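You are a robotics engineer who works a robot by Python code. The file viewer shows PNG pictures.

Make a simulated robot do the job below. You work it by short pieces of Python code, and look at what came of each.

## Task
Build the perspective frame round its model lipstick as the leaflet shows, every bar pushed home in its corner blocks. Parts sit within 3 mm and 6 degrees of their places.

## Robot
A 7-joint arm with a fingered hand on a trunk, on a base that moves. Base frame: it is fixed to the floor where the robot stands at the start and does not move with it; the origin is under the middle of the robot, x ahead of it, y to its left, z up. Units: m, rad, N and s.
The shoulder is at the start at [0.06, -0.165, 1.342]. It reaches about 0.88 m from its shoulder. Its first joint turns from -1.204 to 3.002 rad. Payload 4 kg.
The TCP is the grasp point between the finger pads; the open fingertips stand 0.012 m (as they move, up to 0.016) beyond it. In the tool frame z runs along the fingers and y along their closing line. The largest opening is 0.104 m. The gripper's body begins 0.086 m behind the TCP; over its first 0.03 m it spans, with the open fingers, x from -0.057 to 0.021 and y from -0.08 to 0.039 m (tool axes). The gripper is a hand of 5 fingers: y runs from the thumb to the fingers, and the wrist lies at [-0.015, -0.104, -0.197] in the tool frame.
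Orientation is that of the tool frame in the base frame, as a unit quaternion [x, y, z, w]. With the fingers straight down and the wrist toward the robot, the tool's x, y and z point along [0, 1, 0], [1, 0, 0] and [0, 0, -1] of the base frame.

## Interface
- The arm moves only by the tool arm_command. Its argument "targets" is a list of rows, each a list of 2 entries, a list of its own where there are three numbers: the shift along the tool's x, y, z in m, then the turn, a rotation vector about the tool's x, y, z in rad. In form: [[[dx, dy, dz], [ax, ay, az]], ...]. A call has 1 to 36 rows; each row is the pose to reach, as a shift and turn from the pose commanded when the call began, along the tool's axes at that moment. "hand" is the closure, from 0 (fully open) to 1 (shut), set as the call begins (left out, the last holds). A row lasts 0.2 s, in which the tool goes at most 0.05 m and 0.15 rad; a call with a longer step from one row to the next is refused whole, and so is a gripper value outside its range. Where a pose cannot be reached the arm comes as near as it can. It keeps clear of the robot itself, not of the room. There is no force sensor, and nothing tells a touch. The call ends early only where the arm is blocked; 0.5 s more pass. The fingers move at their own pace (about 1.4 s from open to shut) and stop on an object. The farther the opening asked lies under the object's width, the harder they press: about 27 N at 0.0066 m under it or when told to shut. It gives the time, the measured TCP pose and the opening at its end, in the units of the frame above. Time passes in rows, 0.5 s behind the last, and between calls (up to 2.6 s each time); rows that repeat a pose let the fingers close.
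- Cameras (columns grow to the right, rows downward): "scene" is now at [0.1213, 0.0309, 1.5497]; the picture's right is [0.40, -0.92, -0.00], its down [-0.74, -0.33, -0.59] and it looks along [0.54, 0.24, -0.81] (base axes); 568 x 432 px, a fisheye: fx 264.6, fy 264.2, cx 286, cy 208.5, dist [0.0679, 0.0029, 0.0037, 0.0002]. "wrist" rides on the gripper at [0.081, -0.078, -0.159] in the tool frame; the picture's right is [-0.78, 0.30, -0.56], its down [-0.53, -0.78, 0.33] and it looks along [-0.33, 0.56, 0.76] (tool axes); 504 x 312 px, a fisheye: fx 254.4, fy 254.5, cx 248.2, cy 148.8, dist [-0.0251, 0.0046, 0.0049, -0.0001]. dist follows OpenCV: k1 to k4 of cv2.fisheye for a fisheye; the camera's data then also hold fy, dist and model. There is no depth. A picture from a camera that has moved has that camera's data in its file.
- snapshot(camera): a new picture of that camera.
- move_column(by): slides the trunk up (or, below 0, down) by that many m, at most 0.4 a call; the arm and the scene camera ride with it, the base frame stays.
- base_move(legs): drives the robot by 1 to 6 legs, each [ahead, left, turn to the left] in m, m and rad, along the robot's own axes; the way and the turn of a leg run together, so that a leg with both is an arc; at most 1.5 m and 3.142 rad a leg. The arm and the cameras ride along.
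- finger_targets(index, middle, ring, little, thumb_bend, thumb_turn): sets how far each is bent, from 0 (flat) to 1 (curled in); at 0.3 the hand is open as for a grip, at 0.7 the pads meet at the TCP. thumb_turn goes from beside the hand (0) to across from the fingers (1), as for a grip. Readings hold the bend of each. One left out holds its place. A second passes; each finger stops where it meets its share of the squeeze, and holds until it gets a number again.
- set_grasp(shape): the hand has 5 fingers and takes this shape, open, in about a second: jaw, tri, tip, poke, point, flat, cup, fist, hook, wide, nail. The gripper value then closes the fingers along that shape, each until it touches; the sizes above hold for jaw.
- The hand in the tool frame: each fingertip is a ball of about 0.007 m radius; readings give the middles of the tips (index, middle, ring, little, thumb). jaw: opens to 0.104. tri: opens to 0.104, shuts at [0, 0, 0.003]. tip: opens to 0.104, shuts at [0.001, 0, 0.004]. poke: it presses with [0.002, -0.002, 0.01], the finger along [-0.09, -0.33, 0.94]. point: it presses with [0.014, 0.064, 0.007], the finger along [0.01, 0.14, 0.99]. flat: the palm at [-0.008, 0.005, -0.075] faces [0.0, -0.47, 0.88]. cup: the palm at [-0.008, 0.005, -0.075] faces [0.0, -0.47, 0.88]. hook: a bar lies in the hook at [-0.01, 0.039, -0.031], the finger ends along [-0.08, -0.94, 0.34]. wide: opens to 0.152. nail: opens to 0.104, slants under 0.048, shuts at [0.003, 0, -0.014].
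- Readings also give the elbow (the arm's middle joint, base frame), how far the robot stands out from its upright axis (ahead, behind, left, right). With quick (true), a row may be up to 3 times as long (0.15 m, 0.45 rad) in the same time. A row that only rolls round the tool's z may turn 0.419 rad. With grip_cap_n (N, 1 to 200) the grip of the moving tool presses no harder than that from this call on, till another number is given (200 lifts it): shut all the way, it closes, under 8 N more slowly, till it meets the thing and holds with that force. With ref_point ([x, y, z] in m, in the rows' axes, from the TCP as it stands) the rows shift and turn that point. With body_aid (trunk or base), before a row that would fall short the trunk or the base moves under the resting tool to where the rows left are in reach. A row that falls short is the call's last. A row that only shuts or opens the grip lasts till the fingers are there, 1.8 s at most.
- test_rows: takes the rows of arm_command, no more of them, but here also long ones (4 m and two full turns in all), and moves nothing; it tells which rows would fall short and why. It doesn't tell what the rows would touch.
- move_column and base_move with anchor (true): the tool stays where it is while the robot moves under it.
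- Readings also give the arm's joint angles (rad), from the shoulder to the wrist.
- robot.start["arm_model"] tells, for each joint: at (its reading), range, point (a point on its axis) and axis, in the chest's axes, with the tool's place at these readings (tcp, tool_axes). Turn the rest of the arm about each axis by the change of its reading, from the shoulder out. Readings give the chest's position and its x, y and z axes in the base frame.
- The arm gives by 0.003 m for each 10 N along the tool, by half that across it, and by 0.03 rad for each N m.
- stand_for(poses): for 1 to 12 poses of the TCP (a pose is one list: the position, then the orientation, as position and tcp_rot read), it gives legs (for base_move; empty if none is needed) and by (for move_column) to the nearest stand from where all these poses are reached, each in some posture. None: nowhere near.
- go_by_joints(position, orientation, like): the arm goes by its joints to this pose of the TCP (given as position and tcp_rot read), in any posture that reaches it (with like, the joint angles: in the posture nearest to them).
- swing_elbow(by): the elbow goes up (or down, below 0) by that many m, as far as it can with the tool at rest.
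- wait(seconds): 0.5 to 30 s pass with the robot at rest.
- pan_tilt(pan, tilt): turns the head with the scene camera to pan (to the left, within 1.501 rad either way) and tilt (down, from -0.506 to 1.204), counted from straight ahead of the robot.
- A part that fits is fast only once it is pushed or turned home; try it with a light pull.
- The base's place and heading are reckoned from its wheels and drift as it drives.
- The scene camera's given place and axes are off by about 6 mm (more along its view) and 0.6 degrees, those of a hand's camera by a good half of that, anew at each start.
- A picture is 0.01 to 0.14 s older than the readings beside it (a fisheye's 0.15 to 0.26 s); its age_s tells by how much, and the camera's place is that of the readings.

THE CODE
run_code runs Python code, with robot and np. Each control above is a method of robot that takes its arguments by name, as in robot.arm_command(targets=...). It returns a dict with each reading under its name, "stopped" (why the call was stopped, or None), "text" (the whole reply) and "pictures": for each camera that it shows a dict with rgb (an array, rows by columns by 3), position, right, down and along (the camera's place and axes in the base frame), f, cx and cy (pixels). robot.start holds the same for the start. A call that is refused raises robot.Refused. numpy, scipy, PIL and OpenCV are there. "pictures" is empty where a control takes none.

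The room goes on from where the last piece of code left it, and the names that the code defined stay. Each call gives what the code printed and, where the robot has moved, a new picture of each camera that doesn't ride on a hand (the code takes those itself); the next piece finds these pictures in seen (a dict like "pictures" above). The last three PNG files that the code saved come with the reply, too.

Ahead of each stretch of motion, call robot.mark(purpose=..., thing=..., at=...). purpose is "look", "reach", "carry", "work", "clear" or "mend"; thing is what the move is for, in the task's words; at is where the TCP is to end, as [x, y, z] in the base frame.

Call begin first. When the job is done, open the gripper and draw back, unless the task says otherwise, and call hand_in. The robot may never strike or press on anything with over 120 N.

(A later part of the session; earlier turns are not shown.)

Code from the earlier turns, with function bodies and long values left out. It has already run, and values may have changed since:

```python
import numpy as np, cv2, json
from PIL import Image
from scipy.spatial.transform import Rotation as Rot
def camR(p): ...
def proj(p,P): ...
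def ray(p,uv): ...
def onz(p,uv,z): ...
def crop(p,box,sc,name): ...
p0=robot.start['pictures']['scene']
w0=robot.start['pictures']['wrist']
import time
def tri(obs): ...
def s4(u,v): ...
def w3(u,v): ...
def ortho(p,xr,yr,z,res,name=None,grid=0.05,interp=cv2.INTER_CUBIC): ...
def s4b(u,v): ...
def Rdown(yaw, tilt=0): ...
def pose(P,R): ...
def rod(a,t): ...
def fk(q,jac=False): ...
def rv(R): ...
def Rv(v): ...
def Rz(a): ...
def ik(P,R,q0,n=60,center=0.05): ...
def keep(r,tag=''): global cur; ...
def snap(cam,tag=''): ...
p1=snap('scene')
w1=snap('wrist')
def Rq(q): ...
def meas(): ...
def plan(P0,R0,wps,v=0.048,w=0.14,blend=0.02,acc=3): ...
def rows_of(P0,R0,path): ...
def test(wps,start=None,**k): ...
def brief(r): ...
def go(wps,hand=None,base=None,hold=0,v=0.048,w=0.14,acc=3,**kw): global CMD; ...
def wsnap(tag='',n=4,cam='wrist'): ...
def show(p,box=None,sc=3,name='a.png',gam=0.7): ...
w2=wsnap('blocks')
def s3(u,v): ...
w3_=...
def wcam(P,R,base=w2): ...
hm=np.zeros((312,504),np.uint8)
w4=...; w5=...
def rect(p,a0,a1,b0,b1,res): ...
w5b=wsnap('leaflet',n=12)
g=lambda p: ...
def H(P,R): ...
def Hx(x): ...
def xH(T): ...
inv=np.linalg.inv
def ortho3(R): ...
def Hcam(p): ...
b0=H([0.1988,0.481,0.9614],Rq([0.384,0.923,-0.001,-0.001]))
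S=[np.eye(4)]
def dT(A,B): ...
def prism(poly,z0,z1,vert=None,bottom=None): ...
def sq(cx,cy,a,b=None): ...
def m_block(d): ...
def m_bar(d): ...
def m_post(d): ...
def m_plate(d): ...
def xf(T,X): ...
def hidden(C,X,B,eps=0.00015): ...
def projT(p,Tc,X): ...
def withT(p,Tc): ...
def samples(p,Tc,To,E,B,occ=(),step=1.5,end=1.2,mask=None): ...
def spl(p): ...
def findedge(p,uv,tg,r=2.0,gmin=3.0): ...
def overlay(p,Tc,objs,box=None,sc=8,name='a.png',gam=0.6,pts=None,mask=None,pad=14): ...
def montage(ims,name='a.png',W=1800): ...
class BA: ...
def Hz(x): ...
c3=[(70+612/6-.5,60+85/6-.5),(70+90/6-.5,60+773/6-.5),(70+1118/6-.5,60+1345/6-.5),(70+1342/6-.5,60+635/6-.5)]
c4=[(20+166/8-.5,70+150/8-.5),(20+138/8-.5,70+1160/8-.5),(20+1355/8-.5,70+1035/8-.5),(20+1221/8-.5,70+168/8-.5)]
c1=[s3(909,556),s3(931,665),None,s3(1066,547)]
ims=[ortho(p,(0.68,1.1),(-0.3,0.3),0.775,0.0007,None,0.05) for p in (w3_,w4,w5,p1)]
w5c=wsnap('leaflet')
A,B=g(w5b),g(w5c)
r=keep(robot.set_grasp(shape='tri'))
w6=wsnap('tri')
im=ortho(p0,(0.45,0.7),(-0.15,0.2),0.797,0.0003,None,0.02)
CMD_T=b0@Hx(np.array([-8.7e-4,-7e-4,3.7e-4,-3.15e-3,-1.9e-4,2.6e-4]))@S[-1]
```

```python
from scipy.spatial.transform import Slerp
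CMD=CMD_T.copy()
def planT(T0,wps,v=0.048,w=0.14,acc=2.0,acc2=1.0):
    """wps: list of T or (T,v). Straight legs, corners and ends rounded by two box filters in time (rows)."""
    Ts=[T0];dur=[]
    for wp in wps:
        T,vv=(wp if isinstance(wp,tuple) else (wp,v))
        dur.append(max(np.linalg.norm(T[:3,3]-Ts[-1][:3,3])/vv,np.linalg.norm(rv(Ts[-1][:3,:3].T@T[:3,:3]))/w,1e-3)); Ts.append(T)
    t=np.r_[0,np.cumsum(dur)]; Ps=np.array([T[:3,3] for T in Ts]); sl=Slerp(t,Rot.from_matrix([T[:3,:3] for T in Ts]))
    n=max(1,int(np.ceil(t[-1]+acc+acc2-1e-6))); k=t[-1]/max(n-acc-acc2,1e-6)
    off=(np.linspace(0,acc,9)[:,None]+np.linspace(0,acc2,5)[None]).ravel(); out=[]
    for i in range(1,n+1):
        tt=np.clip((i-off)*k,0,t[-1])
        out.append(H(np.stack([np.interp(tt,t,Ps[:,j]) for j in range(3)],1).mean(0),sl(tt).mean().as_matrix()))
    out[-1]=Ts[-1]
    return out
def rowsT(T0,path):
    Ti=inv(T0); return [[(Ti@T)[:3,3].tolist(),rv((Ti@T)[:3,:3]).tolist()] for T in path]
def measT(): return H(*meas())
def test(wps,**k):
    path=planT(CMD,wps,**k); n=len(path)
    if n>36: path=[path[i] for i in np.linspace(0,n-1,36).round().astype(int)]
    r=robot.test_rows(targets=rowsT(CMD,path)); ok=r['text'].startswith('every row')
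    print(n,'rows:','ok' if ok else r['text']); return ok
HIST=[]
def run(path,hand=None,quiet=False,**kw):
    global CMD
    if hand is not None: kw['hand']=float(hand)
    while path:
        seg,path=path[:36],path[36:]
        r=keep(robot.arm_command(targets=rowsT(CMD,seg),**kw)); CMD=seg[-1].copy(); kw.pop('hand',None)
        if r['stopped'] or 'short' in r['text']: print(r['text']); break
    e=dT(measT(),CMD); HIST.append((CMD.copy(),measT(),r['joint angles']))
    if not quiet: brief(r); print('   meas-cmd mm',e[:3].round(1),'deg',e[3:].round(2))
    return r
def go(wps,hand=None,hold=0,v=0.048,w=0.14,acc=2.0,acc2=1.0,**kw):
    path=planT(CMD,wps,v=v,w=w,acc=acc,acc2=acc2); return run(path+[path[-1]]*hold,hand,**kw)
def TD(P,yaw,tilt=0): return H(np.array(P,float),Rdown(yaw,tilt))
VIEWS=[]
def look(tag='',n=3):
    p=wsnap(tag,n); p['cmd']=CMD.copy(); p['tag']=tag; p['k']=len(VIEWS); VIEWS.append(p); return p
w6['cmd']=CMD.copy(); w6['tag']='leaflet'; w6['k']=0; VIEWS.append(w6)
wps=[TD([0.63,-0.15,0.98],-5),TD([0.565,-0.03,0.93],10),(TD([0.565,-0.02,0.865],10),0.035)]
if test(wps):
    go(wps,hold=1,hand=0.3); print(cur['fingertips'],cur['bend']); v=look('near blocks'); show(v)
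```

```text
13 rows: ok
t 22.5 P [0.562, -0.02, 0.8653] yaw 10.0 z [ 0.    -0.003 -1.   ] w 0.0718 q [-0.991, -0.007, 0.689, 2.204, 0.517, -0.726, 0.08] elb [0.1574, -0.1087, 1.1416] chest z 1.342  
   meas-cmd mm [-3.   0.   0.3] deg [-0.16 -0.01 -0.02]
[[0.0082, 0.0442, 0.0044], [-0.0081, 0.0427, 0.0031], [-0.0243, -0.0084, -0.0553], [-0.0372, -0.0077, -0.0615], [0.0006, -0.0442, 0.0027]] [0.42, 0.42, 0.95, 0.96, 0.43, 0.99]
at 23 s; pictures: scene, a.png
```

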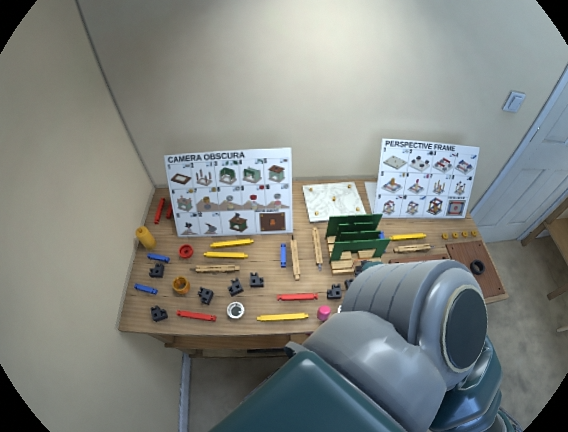

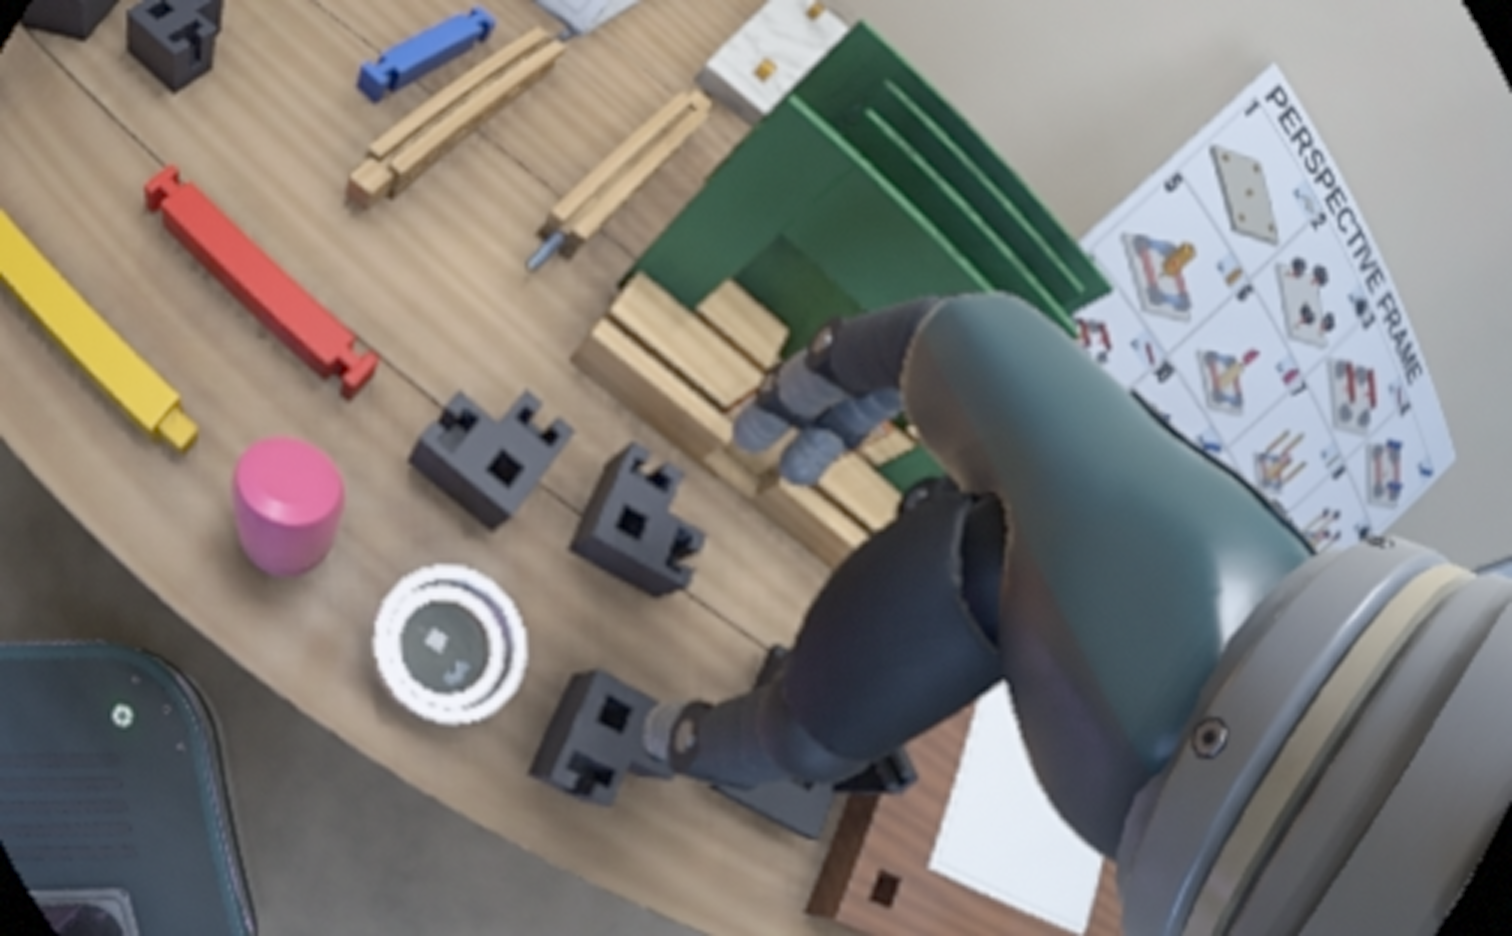

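```python
lib2=r'''
def gray(p):
    if 'gray' not in p: p['gray']=cv2.cvtColor((p['avg'] if 'avg' in p else p['rgb']).astype(np.float32),cv2.COLOR_RGB2GRAY)
    return p['gray']
def warp(p,Tc,Tp,reg,res,mask=None,color=False):
    xs=np.arange(reg[0],reg[1],res); ys=np.arange(reg[2],reg[3],res); X,Y=np.meshgrid(xs,ys,indexing='ij')
    uv=projT(p,Tc,xf(Tp,np.stack([X,Y,0*X],-1).reshape(-1,3))).reshape(X.shape+(2,)).astype(np.float32)
    im=cv2.remap(p['avg'] if color else gray(p),uv[...,0],uv[...,1],cv2.INTER_CUBIC)
    h,w=p['rgb'].shape[:2]; ok=(uv[...,0]>3)&(uv[...,0]<w-4)&(uv[...,1]>3)&(uv[...,1]<h-4)&(np.hypot(uv[...,0]-p['cx'],uv[...,1]-p['cy'])<(270 if w==504 else 300))
    if mask is not None: ok&=cv2.remap(mask,uv[...,0],uv[...,1],cv2.INTER_NEAREST)==0
    return im,ok
def bandpass(im,ok,s1,s2):
    o=ok.astype(np.float32); a=cv2.GaussianBlur(im*o,(0,0),s1)/(cv2.GaussianBlur(o,(0,0),s1)+1e-6); b=cv2.GaussianBlur(im*o,(0,0),s2)/(cv2.GaussianBlur(o,(0,0),s2)+1e-6)
    return ((a-b)*o).astype(np.float32)
def patchmatch(A,okA,B,okB,hp,sr,stride,minc=0.75):
    out=[]
    for i in range(hp+sr,A.shape[0]-hp-sr,stride):
        for j in range(hp+sr,A.shape[1]-hp-sr,stride):
            if not okA[i-hp:i+hp+1,j-hp:j+hp+1].all() or not okB[i-hp-1:i+hp+2,j-hp-1:j+hp+2].all(): continue
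            t=A[i-hp:i+hp+1,j-hp:j+hp+1]
            if t.std()<0.8: continue
            c=cv2.matchTemplate(B[i-hp-sr:i+hp+sr+1,j-hp-sr:j+hp+sr+1],t,cv2.TM_CCOEFF_NORMED); a,b=np.unravel_index(c.argmax(),c.shape)
            if c[a,b]<minc or a in(0,2*sr) or b in(0,2*sr): continue
            g=np.array([c[a+1,b]-c[a-1,b],c[a,b+1]-c[a,b-1]])/2
            hxy=(c[a+1,b+1]+c[a-1,b-1]-c[a+1,b-1]-c[a-1,b+1])/4
            Hh=np.array([[c[a+1,b]+c[a-1,b]-2*c[a,b],hxy],[hxy,c[a,b+1]+c[a,b-1]-2*c[a,b]]]); ev=np.linalg.eigvalsh(-Hh)
            if ev[0]<0.12*ev[1] or ev[0]<=0: continue
            d=-np.linalg.solve(Hh,g)
            if np.abs(d).max()>1: continue
            out.append([i,j,i+a-sr+d[0],j+b-sr+d[1],c[a,b]])
    return np.array(out).reshape(-1,5)
def rayc(p,uv): return ray(dict(p,right=np.array([1.,0,0]),down=np.array([0,1.,0]),along=np.array([0,0,1.])),uv)
def planepts(dc,Tc,Tp):
    T=inv(Tp)@Tc; d=dc@T[:3,:3].T; return T[:3,3]+d*(-T[2,3]/d[:,2])[:,None]
def plane_match(pA,TA,pB,TB,Tp,reg,res,hp,sr,mA=None,mB=None,s1=1.0,minc=0.75):
    A,oa=warp(pA,TA,Tp,reg,res,mA); B,ob=warp(pB,TB,Tp,reg,res,mB)
    m=patchmatch(bandpass(A,oa,s1,hp/2),oa,bandpass(B,ob,s1,hp/2),ob,hp,sr,hp,minc)
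    f=lambda ij: xf(Tp,np.c_[reg[0]+ij[:,0]*res,reg[2]+ij[:,1]*res,0*ij[:,0]])
    return projT(pA,TA,f(m[:,:2])),projT(pB,TB,f(m[:,2:4]))
'''
open('lib2.py','w').write(lib2); exec(lib2)
v1=v
hm2=hm.copy(); cv2.fillPoly(hm2,[(np.array([(720,430),(790,350),(900,330),(930,500),(800,500)])/3).astype(np.int32),(np.array([(635,700),(790,660),(790,800),(640,770)])/3).astype(np.int32)],1); hm2=cv2.dilate(hm2,np.ones((5,5),np.uint8))
IM={'p0':p0,'p1':p1,'w0':w0,'w1':w1,'w2':w2,'w3':w3_,'w4':w4,'w6':w6,'v1':v1}
ba=BA()
ba.add('Xw',np.zeros(6),[0.003]*3+[0.006]*3); ba.add('Xs',np.zeros(6),[0.006,0.006,0.009]+[0.01]*3); ba.add('od',np.zeros(3),[0.008,0.008,0.01])
for n,p in IM.items():
    st=n in('w2','w3','w4')
    ba.add('c'+n,np.zeros(6),[0.006]*3+[0.015]*3 if st else [0.0007]*3+[0.0015]*3)
def camf(n):
    p=IM[n]; T=Hcam(p)
    def f(v):
        Tc=T@Hx(v['c'+n])@Hx(v['Xs' if n[0]=='p' else 'Xw'])
        if n in('p0','w0'): Tc=Hz([v['od'][0],v['od'][1],0,v['od'][2]])@Tc
        return Tc
    return f
def deps(n): return ['c'+n,'Xs' if n[0]=='p' else 'Xw']+(['od'] if n in('p0','w0') else [])
c3=[np.array(c) for c in c3]
PT={'CO TL':{'p0':s4(372,80),'p1':s3(497,464),'w1':w3(1274,221)},
'CO TR':{'p0':s4(779,150),'p1':s3(878,442),'w2':w3(1410,283)},
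'CO BL':{'p0':s4(339,360),'p1':s3(536,709)},
'CO BR':{'p0':s4(714,451),'p1':s3(881,698),'w3':w3(64,534),'v1':w3(572,34),'w0':w3(838,97)},
'PF TL':{'p0':s4(1121,211),'p1':s3(1150,416),'w0':w3(1203,82),'w4':w3(908,16),'w3':w3(1424,439),'v1':w3(1275,63)},
'PF TR':{'p0':s4(1508,360),'p1':s3(1440,445),'w0':w3(1340,302),'w4':w3(1281,295),'w6':w3(941,183),'v1':w3(1457,455)},
'PF BR':{'p0':s4(1383,630),'p1':s3(1397,658),'w0':w3(1213,441),'w6':w3(764,579)},
'PF BL':{'w4':w3(611,601),'w6':w3(119,602),'w3':w3(799,873)},
'grn FL':{'p0':s4(822,490),'p1':s3(1008,726),'w0':w3(1022,167),'v1':w3(792,98)},
'grn FR':{'p0':s4(1026,541),'p1':s3(1174,715),'w0':w3(1141,291)},
'grn BL':{'p0':s4(842,413),'p1':s3(992,650),'w0':w3(1017,112),'v1':w3(860,22),'w4':w3(194,847),'w3':w3(238,902)},
'grn BR':{'p0':s4(1033,463),'p1':s3(1150,642),'v1':w3(1111,288),'w6':w3(47,704)},
'case top':{'p0':s4(228,297),'p1':s3(426,690),'w1':w3(1040,202)},
'tab FL':{'p0':s4(47,568),'p1':s3(358,987),'w1':w3(705,208)},
'tab BL':{'p0':s4(322,210),'p1':s3(468,563),'w1':w3(1055,205)},
'pl FL':{'w3':c3[0],'w4':c4[0],'p1':c1[0],'p0':s4(807,323),'w0':w3(908,37)},
'pl NL':{'w3':c3[1],'w4':c4[1],'v1':w3(704,66),'p0':s4(785,434),'p1':s3(931,661)},
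'pl NR':{'w3':c3[2],'w4':c4[2],'w6':w3(64,594)},
'pl FR':{'w3':c3[3],'w4':c4[3],'w6':w3(63,286),'p1':c1[3],'p0':s4(998,362)},
'B5':{'w2':w3(709,616),'v1':w3(174,20),'p1':s3(767,838)},
'B4':{'w2':w3(585,539),'p1':s3(713,861),'w0':w3(608,66)},
'B6':{'v1':w3(506,468),'p0':s4(779,679)},'B7':{'v1':w3(632,523),'p0':s4(836,674)},'B8':{'v1':w3(615,713),'p0':s4(851,755)},
'lensA':{'w2':w3(409,678),'p0':s4(421,610),'p1':s3(710,930),'w0':w3(568,120)},
'lensB':{'v1':w3(451,644),'p0':s4(782,743)},
'red2 L':{'w2':w3(731,850),'v1':w3(161,179),'p1':s3(839,890),'p0':s4(577,621),'w0':w3(733,200)},
'red2 R':{'v1':w3(361,368),'p1':s3(953,887),'p0':s4(705,660),'w0':w3(854,289)},
}
for k,o in PT.items():
    X,e=tri([(IM[n],uv) for n,uv in o.items()]); ba.add(k,X,0.08)
    for n,uv in o.items():
        ba.term([k]+deps(n),lambda v,k=k,n=n,uv=np.array(uv),cf=camf(n):(projT(IM[n],cf(v),v[k][None])[0]-uv)/0.5,True)
ba.et=[]
for t in ba.terms: pass
rob=ba.terms; ba.terms=[(d,f,False) for d,f,_ in rob]
for i in range(4): ba.step()
ba.terms=rob
for i in range(6): ba.step()
for n in ['Xw','Xs']+['c'+n for n in IM]: print(n,(ba.v[n][:3]*1000).round(1),np.degrees(ba.v[n][3:]).round(2),(ba.sd(n)[:3]*1000).round(1))
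print(ba.v['od'])
for k,o in PT.items(): print(k,ba.v[k].round(4),(ba.sd(k)*1000).round(1),{n:(projT(IM[n],camf(n)(ba.v),ba.v[k][None])[0]-uv).round(1).tolist() for n,uv in o.items()})
```

```text
Xw [-2.1  0.9 -2.8] [-0.21 -0.18  0.02] [2.  2.1 2.4]
Xs [ 0.2  5.2 -5.5] [-0.04  0.92  0.25] [3.1 3.3 2.9]
cp0 [ 0.1 -0.1 -0.2] [0.02 0.02 0.01] [0.7 0.7 0.7]
cp1 [-0.1  0.1  0.2] [-0.02 -0.   -0.01] [0.7 0.7 0.7]
cw0 [-0.1 -0.1 -0. ] [ 0.01  0.01 -0.02] [0.7 0.7 0.7]
cw1 [-0.1  0.2  0.1] [-0.01 -0.01 -0.01] [0.7 0.7 0.7]
cw2 [ 3.6 -2.4 -2. ] [ 0.16 -0.23 -0.09] [3.2 3.  2.8]
cw3 [ 2.5 -2.2  0.2] [-0.26 -0.21  0.25] [2.  1.9 1.6]
cw4 [-3.8  3.1  1.3] [ 0.78 -0.2  -0.84] [1.9 2.6 1.3]
cw6 [-0.2  0.   0.1] [-0.04 -0.01  0.02] [0.7 0.7 0.7]
cv1 [ 0.2 -0.  -0.3] [0.02 0.01 0.02] [0.6 0.6 0.6]
[-3.98273984e-03  1.37783559e-03  1.06234838e-05]
CO TL [0.9321 0.6079 1.0235] [5.5 3.9 4.1] {'p0': [-0.1, -0.0], 'p1': [0.1, 0.0], 'w1': [0.0, -0.0]}
CO TR [0.9618 0.1921 1.027 ] [5.9 3.  5. ] {'p0': [-0.1, -0.2], 'p1': [-0.2, -0.0], 'w2': [-0.0, 0.2]}
CO BL [0.7886 0.605  0.7532] [ 9.9  8.2 13.4] {'p0': [-0.1, 0.0], 'p1': [0.1, -0.1]}
CO BR [0.8158 0.1815 0.7583] [2.9 2.5 3.6] {'p0': [-0.5, 0.5], 'p1': [-0.4, 0.1], 'w3': [0.0, -0.0], 'v1': [2.2, -0.1], 'w0': [0.2, 0.3]}
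PF TL [ 1.0385 -0.1295  1.0225] [3.4 2.7 3.2] {'p0': [0.0, -0.0], 'p1': [0.6, 0.1], 'w0': [0.1, -0.2], 'w4': [-0.2, 0.1], 'w3': [0.1, -0.1], 'v1': [-0.1, 0.1]}
PF TR [ 1.038  -0.5478  1.0248] [4.  4.1 3.3] {'p0': [-0.2, -0.6], 'p1': [0.3, -0.3], 'w0': [0.5, -0.1], 'w4': [0.1, -0.0], 'w6': [-0.3, 0.3], 'v1': [-0.1, 0.2]}
PF BR [ 0.8867 -0.5508  0.763 ] [3.5 4.2 4.6] {'p0': [0.1, -0.2], 'p1': [-0.6, -0.6], 'w0': [-0.2, 0.4], 'w6': [0.2, 0.2]}
PF BL [ 0.8868 -0.1284  0.7631] [2.8 2.2 4. ] {'w4': [-0.0, -0.2], 'w6': [-0.0, 0.0], 'w3': [-0.1, 0.2]}
grn FL [0.698  0.0589 0.8898] [2.8 2.1 3.3] {'p0': [0.0, -0.1], 'p1': [0.1, 0.4], 'w0': [-0.5, 0.1], 'v1': [0.2, -0.1]}
grn FR [ 0.7112 -0.1163  0.8924] [3.1 2.5 3.8] {'p0': [0.2, 0.8], 'p1': [-0.1, -0.0], 'w0': [0.1, -0.4]}
grn BL [0.7919 0.0665 0.889 ] [2.5 2.2 3.2] {'p0': [-0.3, 0.0], 'p1': [0.2, 0.3], 'w0': [-0.2, -0.3], 'v1': [-0.1, -0.3], 'w4': [0.0, 0.2], 'w3': [0.2, -0.1]}
grn BR [ 0.8078 -0.1109  0.8887] [2.3 2.  3.2] {'p0': [0.3, 0.3], 'p1': [-0.2, 0.1], 'v1': [0.0, -0.0], 'w6': [-0.1, -0.0]}
case top [0.7477 0.7024 0.8486] [5.1 4.  4.4] {'p0': [-0.1, -0.1], 'p1': [-0.1, -0.0], 'w1': [-0.0, 0.2]}
tab FL [0.4244 0.7335 0.7539] [4.5 4.3 5.2] {'p0': [-0.5, -0.2], 'p1': [-0.0, -0.1], 'w1': [-0.0, 0.3]}
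tab BL [1.0313 0.783  0.752 ] [8.1 5.6 5.9] {'p0': [0.2, -0.4], 'p1': [0.2, 0.5], 'w1': [-0.0, -0.3]}
pl FL [1.0366 0.1413 0.7723] [3.6 2.9 4.2] {'w3': [-0.3, -0.1], 'w4': [0.2, -0.0], 'p1': [0.3, 0.2], 'p0': [0.4, -0.2], 'w0': [-0.1, -0.2]}
pl NL [0.8573 0.1179 0.7715] [2.8 2.5 3.7] {'w3': [-0.1, 0.0], 'w4': [-0.1, -0.2], 'v1': [0.1, -0.1], 'p0': [0.1, 0.4], 'p1': [0.5, 1.2]}
pl NR [ 0.8859 -0.1007  0.7744] [2.7 2.2 3.9] {'w3': [-0.2, -0.2], 'w4': [0.3, 0.3], 'w6': [-0.0, -0.2]}
pl FR [ 1.0649 -0.0763  0.7736] [3.8 2.7 4.1] {'w3': [0.2, 0.4], 'w4': [-0.6, -0.2], 'w6': [0.1, 0.0], 'p1': [-0.7, -0.5], 'p0': [0.2, 0.6]}
B5 [0.6242 0.2986 0.7741] [2.6 2.4 3.4] {'w2': [0.0, -0.1], 'v1': [-0.0, -0.0], 'p1': [0.4, 0.4]}
B4 [0.5946 0.3504 0.7883] [3.2 2.4 4.3] {'w2': [-0.3, 0.0], 'p1': [0.6, -0.9], 'w0': [3.4, -0.1]}
B6 [0.5936 0.0424 0.7558] [ 7.5  2.1 15.3] {'v1': [-0.0, 0.0], 'p0': [0.0, -0.1]}
B7 [ 5.878e-01 -7.000e-04  8.009e-01] [5.5 2.7 9.9] {'v1': [0.1, -0.0], 'p0': [-0.3, 0.2]}
B8 [ 0.5385 -0.0395  0.7745] [2.6 2.8 6.6] {'v1': [-0.1, 0.0], 'p0': [1.4, -0.2]}
lensA [0.5195 0.3491 0.7844] [2.7 2.3 3.8] {'w2': [-0.1, 0.0], 'p0': [0.2, -0.2], 'p1': [-0.4, -0.1], 'w0': [0.1, 0.2]}
lensB [0.5211 0.0217 0.7817] [2.4 2.  6.9] {'v1': [0.0, 0.0], 'p0': [-0.0, -0.0]}
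red2 L [0.5715 0.2246 0.7696] [2.4 2.2 3.4] {'w2': [0.5, -0.0], 'v1': [-0.1, 0.5], 'p1': [-0.6, 0.0], 'p0': [-0.1, -0.1], 'w0': [-0.2, -0.2]}
red2 R [0.5776 0.1071 0.769 ] [2.2 2.1 3.6] {'v1': [-0.0, -0.1], 'p1': [-0.5, -0.3], 'p0': [0.0, 0.2], 'w0': [0.2, 0.5]}
at 23 s; pictures: none, as the robot has not moved
```

```python
for k in ('B4','B5','B6','B7','B8','red2 L','red2 R','CO BR'):
    ba.terms=[t for t in ba.terms if t[0][0]!=k] if k!='CO BR' else ba.terms
ba.add('zt',[0.757],0.01)
ba.add('dB',[12,30,18,24.5,8,3.6,5,20],3); ba.add('dR',[63,7.5,5.5,6.5,3,7.5,14],3); ba.add('dP',[90,110,15,62,82,4.5,9],4);ba.add('dU',[44,7.5,5.5,6.5,3,7.5,14],3); ba.add('dY',[64,7.5,11,4.5],3)
zt=0.757
def cam(n): return withT(IM[n],camf(n)(ba.v))
def guess_block(n,hole,armtip,z=0.777):
    a,b=onz(cam(n),[hole,armtip],z); return [a[0],a[1],np.arctan2(b[1]-a[1],b[0]-a[0])]
def guess_bar(n,e1,e2,z=0.771):
    a,b=onz(cam(n),[e1,e2],z); print('len',np.linalg.norm(a-b)); return [(a[0]+b[0])/2,(a[1]+b[1])/2,np.arctan2(b[1]-a[1],b[0]-a[0])]
# arm 'x' is the one from which the other lies 90 deg counter-clockwise (seen from above)
G={'B3':(guess_block('w2',w3(370,346),w3(348,272)),['w2']),'B4':(guess_block('w2',w3(585,539),w3(612,466)),['w2']),
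'B5':(guess_block('w2',w3(709,616),w3(768,680)),['w2','v1']),
'B6':(guess_block('v1',w3(506,468),w3(550,409)),['v1']),'B7':(guess_block('v1',w3(632,523),w3(698,556)),['v1']),'B8':(guess_block('v1',w3(615,713),w3(580,787)),['v1']),
'R1':(guess_bar('w2',w3(101,238),w3(227,560)),['w2']),'R2':(guess_bar('v1',w3(157,175),w3(364,370)),['v1','w2']),
'U3':(guess_bar('v1',w3(364,73),w3(488,13)),['v1']),'U4':(guess_bar('w6',w3(163,746),w3(181,936)),['w6']),
'Y4':(guess_bar('w6',w3(228,806),w3(520,748),0.768),['w6'])}
def objT(k):
    if k[0]=='Y': return lambda v:H(np.r_[v['o'+k][:2],v['zt'][0]+v['dY'][1]/1000],rod([0,0,1],v['o'+k][2])@rod([0,1,0],np.pi/2))
    if k=='PL': return lambda v:Hz([*v['oPL'][:2],v['zt'][0]+v['dP'][2]/1000,v['oPL'][2]])
    return lambda v:Hz([*v['o'+k][:2],v['zt'][0],v['o'+k][2]])
MOD={'B':(m_block,'dB'),'R':(m_bar,'dR'),'U':(m_bar,'dU'),'Y':(m_post,'dY'),'P':(m_plate,'dP')}
G['PL']=([0.961,0.0205,np.radians(7.4)],['w3','w4','w6','v1'])
for k,(g0,ims) in G.items(): ba.add('o'+k,g0,[0.01,0.01,0.2]); print(k,np.round(g0[:2],4),round(np.degrees(g0[2]),1))
def ov_all(n,keys,sc=6,name=None):
    return [overlay(IM[n],camf(n)(ba.v),[(objT(k)(ba.v),*MOD[k[0]][0](ba.v[MOD[k[0]][1]]))],sc=sc,name=None,pad=6) for k in keys]
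montage(ov_all('w2',['B3','B4','B5','R1'])+ov_all('v1',['B5','B6','B7','B8','R2','U3'])+ov_all('w6',['U4','Y4']),'a.png')
montage(ov_all('w3',['PL'],4)+ov_all('w4',['PL'],4),'b.png')
```

```text
len 0.128948100993684
len 0.12184491148604938
len 0.08570845638686397
len 0.08313622443616896
len 0.15529458345263789
B3 [0.5735 0.4477] 76.3
B4 [0.6004 0.3497] 30.0
B5 [0.6224 0.2992] -84.3
B6 [0.5837 0.0429] 3.2
B7 [ 0.6005 -0.0059] -75.0
B8 [ 0.538  -0.0388] -174.1
R1 [0.4979 0.476 ] -94.0
R2 [0.5741 0.1661] -87.3
U3 [0.7199 0.2137] -0.7
U4 [ 0.7757 -0.1413] 174.2
Y4 [ 0.7948 -0.2495] -85.9
PL [0.961  0.0205] 7.4
at 23 s; pictures: a.png, b.png
```

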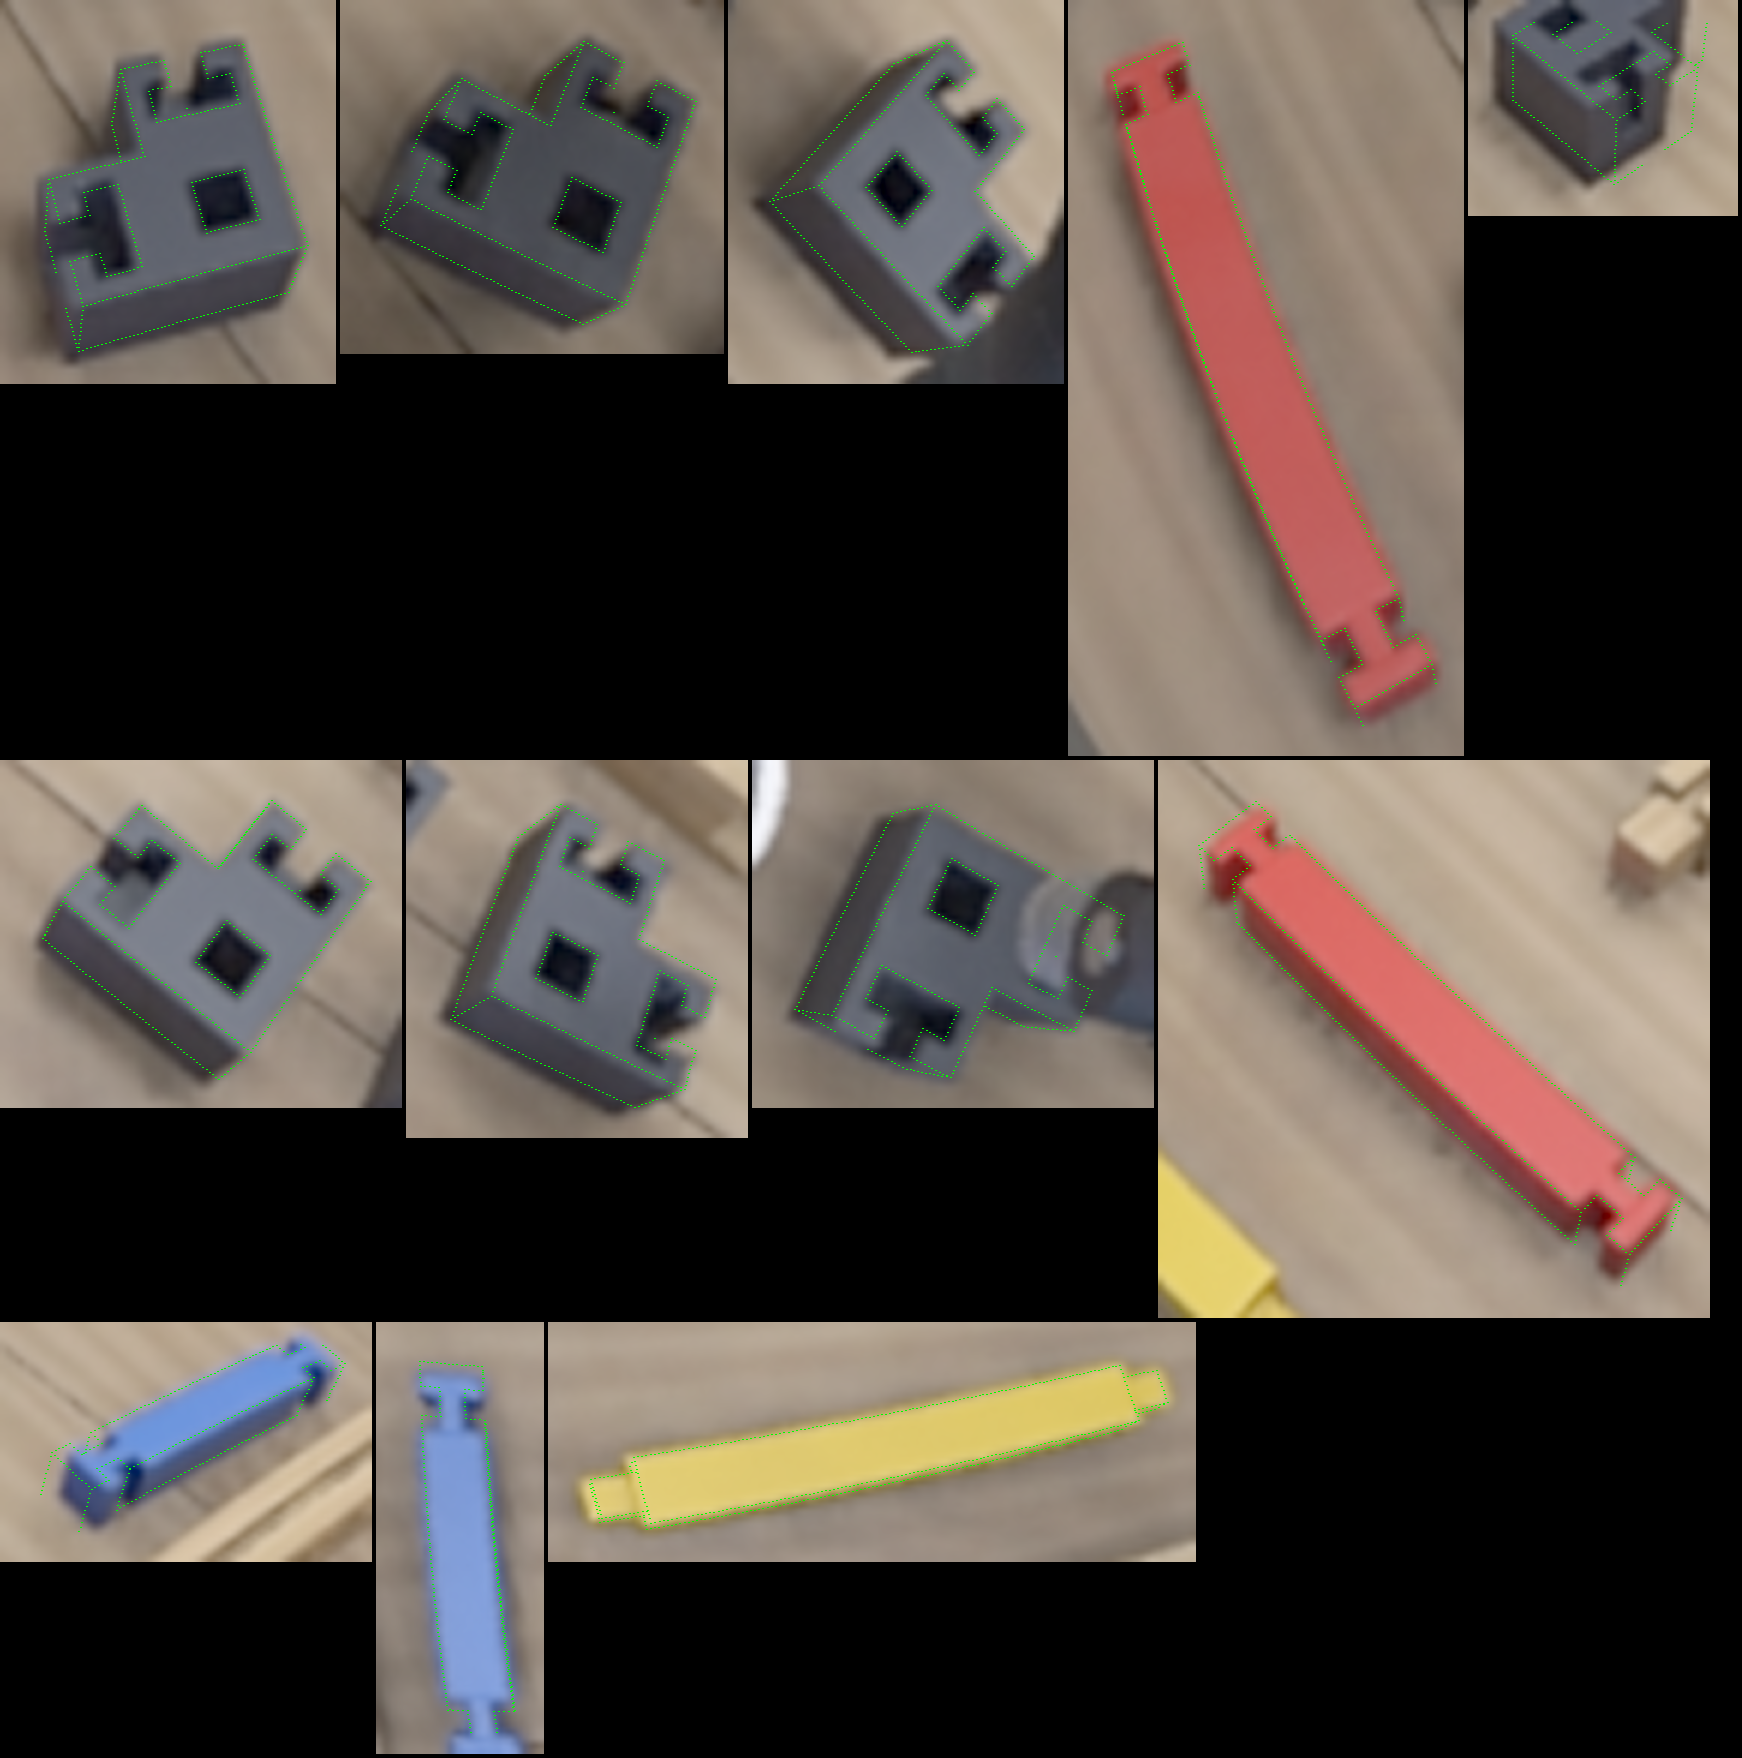

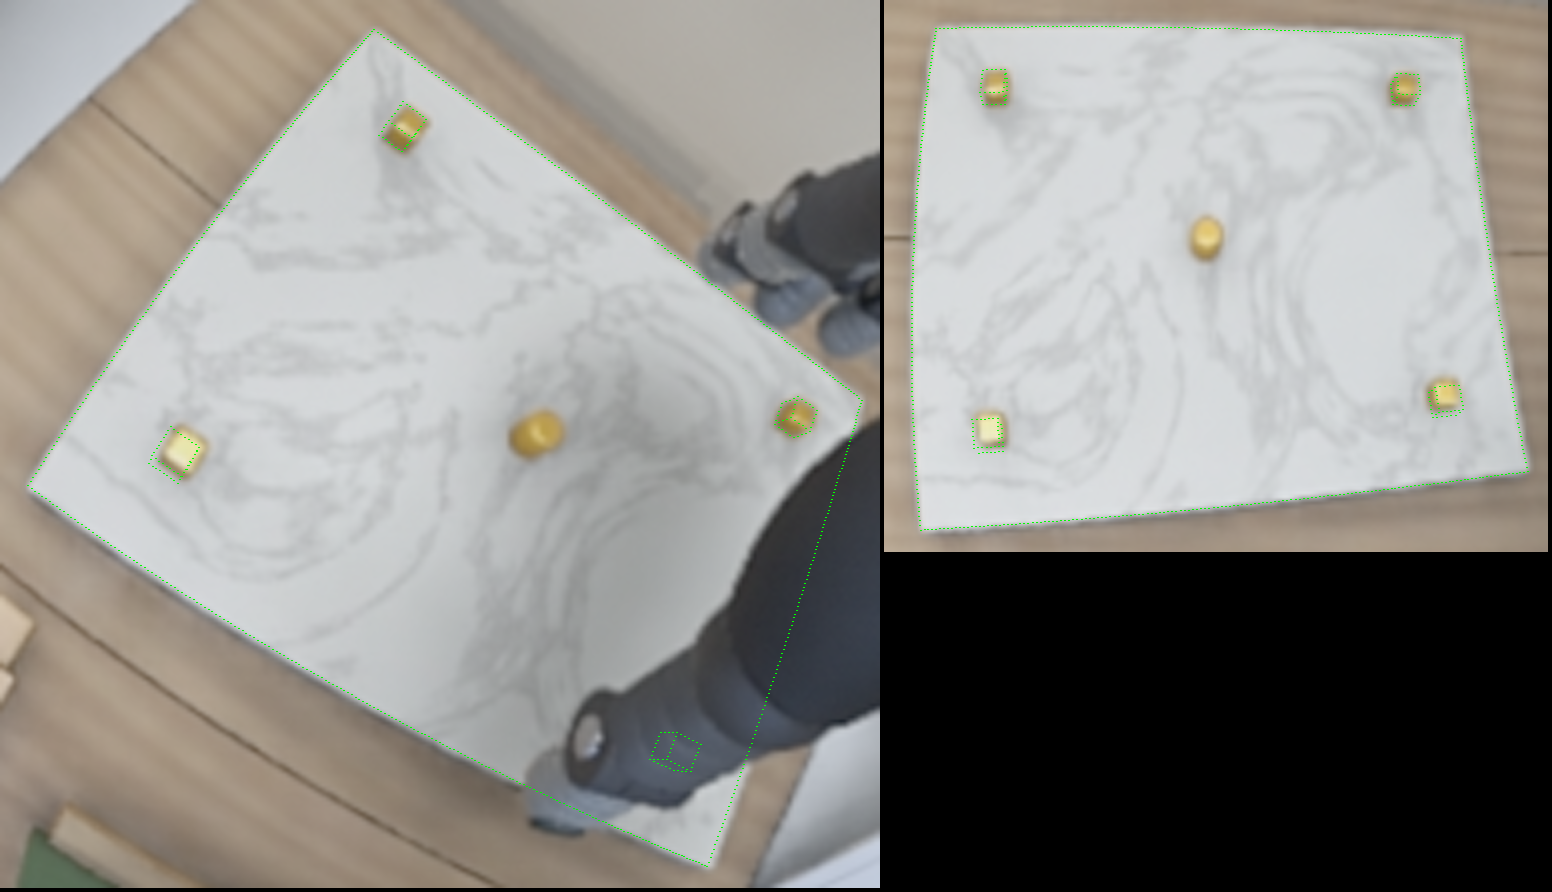

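```python
def m_plate(d):
    A,Bq,t,a,b,s,h=d
    E=prism(sq(0,0,A,Bq),-t,0,bottom=[0,1,2,3]); B=[[-A,A,-Bq,Bq,-t,0]]
    for sx in(-1,1):
        for sy in(-1,1):
            lo=sq(sx*a,sy*b,s); up=sq(sx*a,sy*b,s-1.0)
            E+=[[[*lo[i],0],[*lo[(i+1)%4],0]] for i in range(4)]+[[[*lo[i],0],[*lo[i],h-1]] for i in range(4)]+[[[*lo[i],h-1],[*lo[(i+1)%4],h-1]] for i in range(4)]
            B.append([sx*a-s,sx*a+s,sy*b-s,sy*b+s,0,h-1])
    return np.array(E)/1000,np.array(B)/1000
MOD['P']=(m_plate,'dP')
ba.v['dP'][3:5]=[60,80]; ba.add('dR',[61.6,8,5.5,6.5,3,7.5,14],3); ba.add('dU',[41.6,8,5.5,6.5,3,7.5,14],3); ba.add('dY',[65,8,11,4.5],3); ba.add('dB',[12,30,18,24.5,8,3.6,5,22],3)
ba.add('bias',[0.0],0.2)
grn_mask=np.zeros_like(hm); cv2.fillPoly(grn_mask,[(np.array([(860,15),(760,110),(600,300),(1120,330)])/3).astype(np.int32)],1)
ba.edges=[]
for k,(g0,ims) in G.items():
    for n in ims:
        if (k,n)==('B5','v1'): continue
        m,dn=MOD[k[0]]
        ba.edge(IM[n],deps(n)+['o'+k,'zt',dn],camf(n),objT(k),lambda v,m=m,dn=dn:m(v[dn]),mask=(hm2|grn_mask) if n=='v1' else cv2.dilate(hm,np.ones((3,3),np.uint8)))
# the leaflet's picture ties the hand views together
def planeT(TL,TR,BL):
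    a=(TR-TL)/np.linalg.norm(TR-TL); b=BL-TL; b-=a*(a@b); b/=np.linalg.norm(b); return H(TL,np.stack([b,a,np.cross(b,a)],1))
TPF=planeT(ba.v['PF TL'],ba.v['PF TR'],ba.v['PF BL']); ba.add('pf',np.zeros(3),[0.01,0.05,0.05])
pfT=lambda v:TPF@Hx([0,0,v['pf'][0],v['pf'][1],v['pf'][2],0])
def tie(na,nb,Tf,pdeps,reg,res,hp,sr,mA=None,mB=None,sig=0.4):
    ua,ub=plane_match(IM[na],camf(na)(ba.v),IM[nb],camf(nb)(ba.v),Tf(ba.v),reg,res,hp,sr,mA,mB); print(na,nb,len(ua))
    if len(ua)<3: return
    da=rayc(IM[na],ua); fa,fb=camf(na),camf(nb); s=sig*np.sqrt(1+len(ua)/25)
    ba.term(list(set(deps(na)+deps(nb)+pdeps)),lambda v:((projT(IM[nb],fb(v),xf(Tf(v),planepts(da,fa(v),Tf(v))))-ub)/s).ravel(),True)
grn2=grn_mask.copy(); cv2.fillPoly(grn2,[(np.array([(1020,110),(900,200),(1070,340),(1150,290),(1130,220)])/3).astype(np.int32)],1)
for nb,m in (('v1',hm2|grn_mask),('w4',hm2),('w0',hm2|grn2),('p1',None),('p0',None)):
    tie('w6',nb,pfT,['pf'],(0,0.28,0,0.41),0.0016,12,6,hm2,m)
tie('w4','w3',objT('PL'),['oPL','zt','dP'],(-0.088,0.088,-0.108,0.108),0.0007,14,5,hm2,hm2)
t0=time.time(); ba.solve(rs=(3,2,1.5,1.2,1.2)); print(time.time()-t0, ba.stats())
for n in ['Xw','Xs']+['c'+n for n in IM]: print(n,(ba.v[n][:3]*1000).round(1),np.degrees(ba.v[n][3:]).round(2),(ba.sd(n)[:3]*1000).round(1))
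for n in ['zt','bias','dB','dR','dU','dY','dP']+['o'+k for k in G]: print(n,ba.v[n].round(4 if n[0]!='d' else 2),ba.sd(n).round(4 if n[0]!='d' else 2))
montage(ov_all('w2',['B3','B4','B5','R1'])+ov_all('v1',['B5','B6','B7','B8','R2','U3'])+ov_all('w6',['U4','Y4']),'a.png')
montage(ov_all('w3',['PL'],4)+ov_all('w4',['PL'],4)+ov_all('v1',['PL'],4),'b.png')
```

```text
w6 v1 138
w6 w4 40
w6 w0 156
w6 p1 183
w6 p0 182
w4 w3 183
7.276395320892334 [(206, 211, 0.11), (207, 212, 0.17), (173, 176, 0.12), (187, 187, 0.09), (192, 197, 0.13), (127, 129, 0.1), (246, 246, 0.11), (210, 214, 0.07), (77, 89, 0.21), (100, 104, 0.16), (111, 111, 0.13), (210, 210, 0.2), (461, 474, 0.15), (520, 520, 0.15), (180, 182, 0.28), (68, 88, 0.14)]
Xw [-2.8  0.4 -2.9] [-0.25 -0.05 -0.04] [1.7 1.8 2.1]
Xs [-0.3  5.8 -7.3] [0.01 0.94 0.21] [2.6 3.1 2.5]
cp0 [ 0.1 -0.  -0.1] [0.01 0.02 0.01] [0.7 0.7 0.7]
cp1 [-0.1  0.1  0. ] [-0.01  0.01 -0.  ] [0.7 0.7 0.7]
cw0 [-0.2 -0.  -0. ] [ 0.    0.   -0.01] [0.7 0.7 0.7]
cw1 [-0.1  0.1  0. ] [-0.01 -0.01 -0.02] [0.7 0.7 0.7]
cw2 [0.7 1.1 1.7] [ 0.2   0.23 -0.5 ] [1.3 1.7 1. ]
cw3 [ 1.2 -2.6  0.7] [-0.07 -0.08  0.16] [1.2 1.2 0.9]
cw4 [-3.5  1.   0. ] [ 0.64 -0.3  -0.95] [0.9 1.3 0.8]
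cw6 [-0.3  0.1  0.2] [-0.03  0.05  0.02] [0.7 0.7 0.6]
cv1 [ 0.5 -0.2 -0.5] [ 0.01 -0.05  0.02] [0.6 0.6 0.6]
zt [0.7564] [0.0029]
bias [-0.0491] [0.0222]
dB [11.95 30.01 17.89 24.62  8.31  3.37  5.1  25.16] [0.06 0.13 0.1  0.12 0.07 0.09 0.06 0.23]
dR [61.64  7.84  5.22  7.07  2.86  7.59 14.4 ] [0.25 0.06 0.16 0.18 0.1  0.11 0.41]
dU [41.49  7.39  4.95  7.29  2.45  6.96 14.65] [0.28 0.1  0.37 0.4  0.15 0.26 0.51]
dY [65.1   7.8  11.91  4.48] [0.33 0.12 0.32 0.15]
dP [ 90.78 110.92  15.93  60.66  80.78   4.63  11.32] [0.31 0.36 0.48 0.22 0.27 0.06 0.25]
oB3 [0.5694 0.4414 1.3232] [0.0022 0.0022 0.006 ]
oB4 [0.5961 0.3478 0.5101] [0.002  0.0019 0.0063]
oB5 [ 0.6177  0.2989 -1.4916] [0.0019 0.0019 0.0066]
oB6 [0.5813 0.0436 0.0356] [0.0014 0.0014 0.0042]
oB7 [ 0.5983 -0.0043 -1.3716] [0.0014 0.0014 0.005 ]
oB8 [ 0.5363 -0.0369 -2.998 ] [0.0013 0.0014 0.006 ]
oR1 [ 0.4977  0.4703 -1.6264] [0.0023 0.0023 0.0051]
oR2 [ 0.5745  0.166  -1.5274] [0.0016 0.0016 0.003 ]
oU3 [0.7206 0.2127 0.0182] [0.0019 0.0018 0.0058]
oU4 [ 0.7757 -0.1419  3.042 ] [0.0016 0.0015 0.0047]
oY4 [ 0.7951 -0.2498 -1.4988] [0.0017 0.0016 0.0032]
oPL [0.9625 0.0208 0.1336] [0.0021 0.0019 0.0028]
at 23 s; pictures: a.png, b.png
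```

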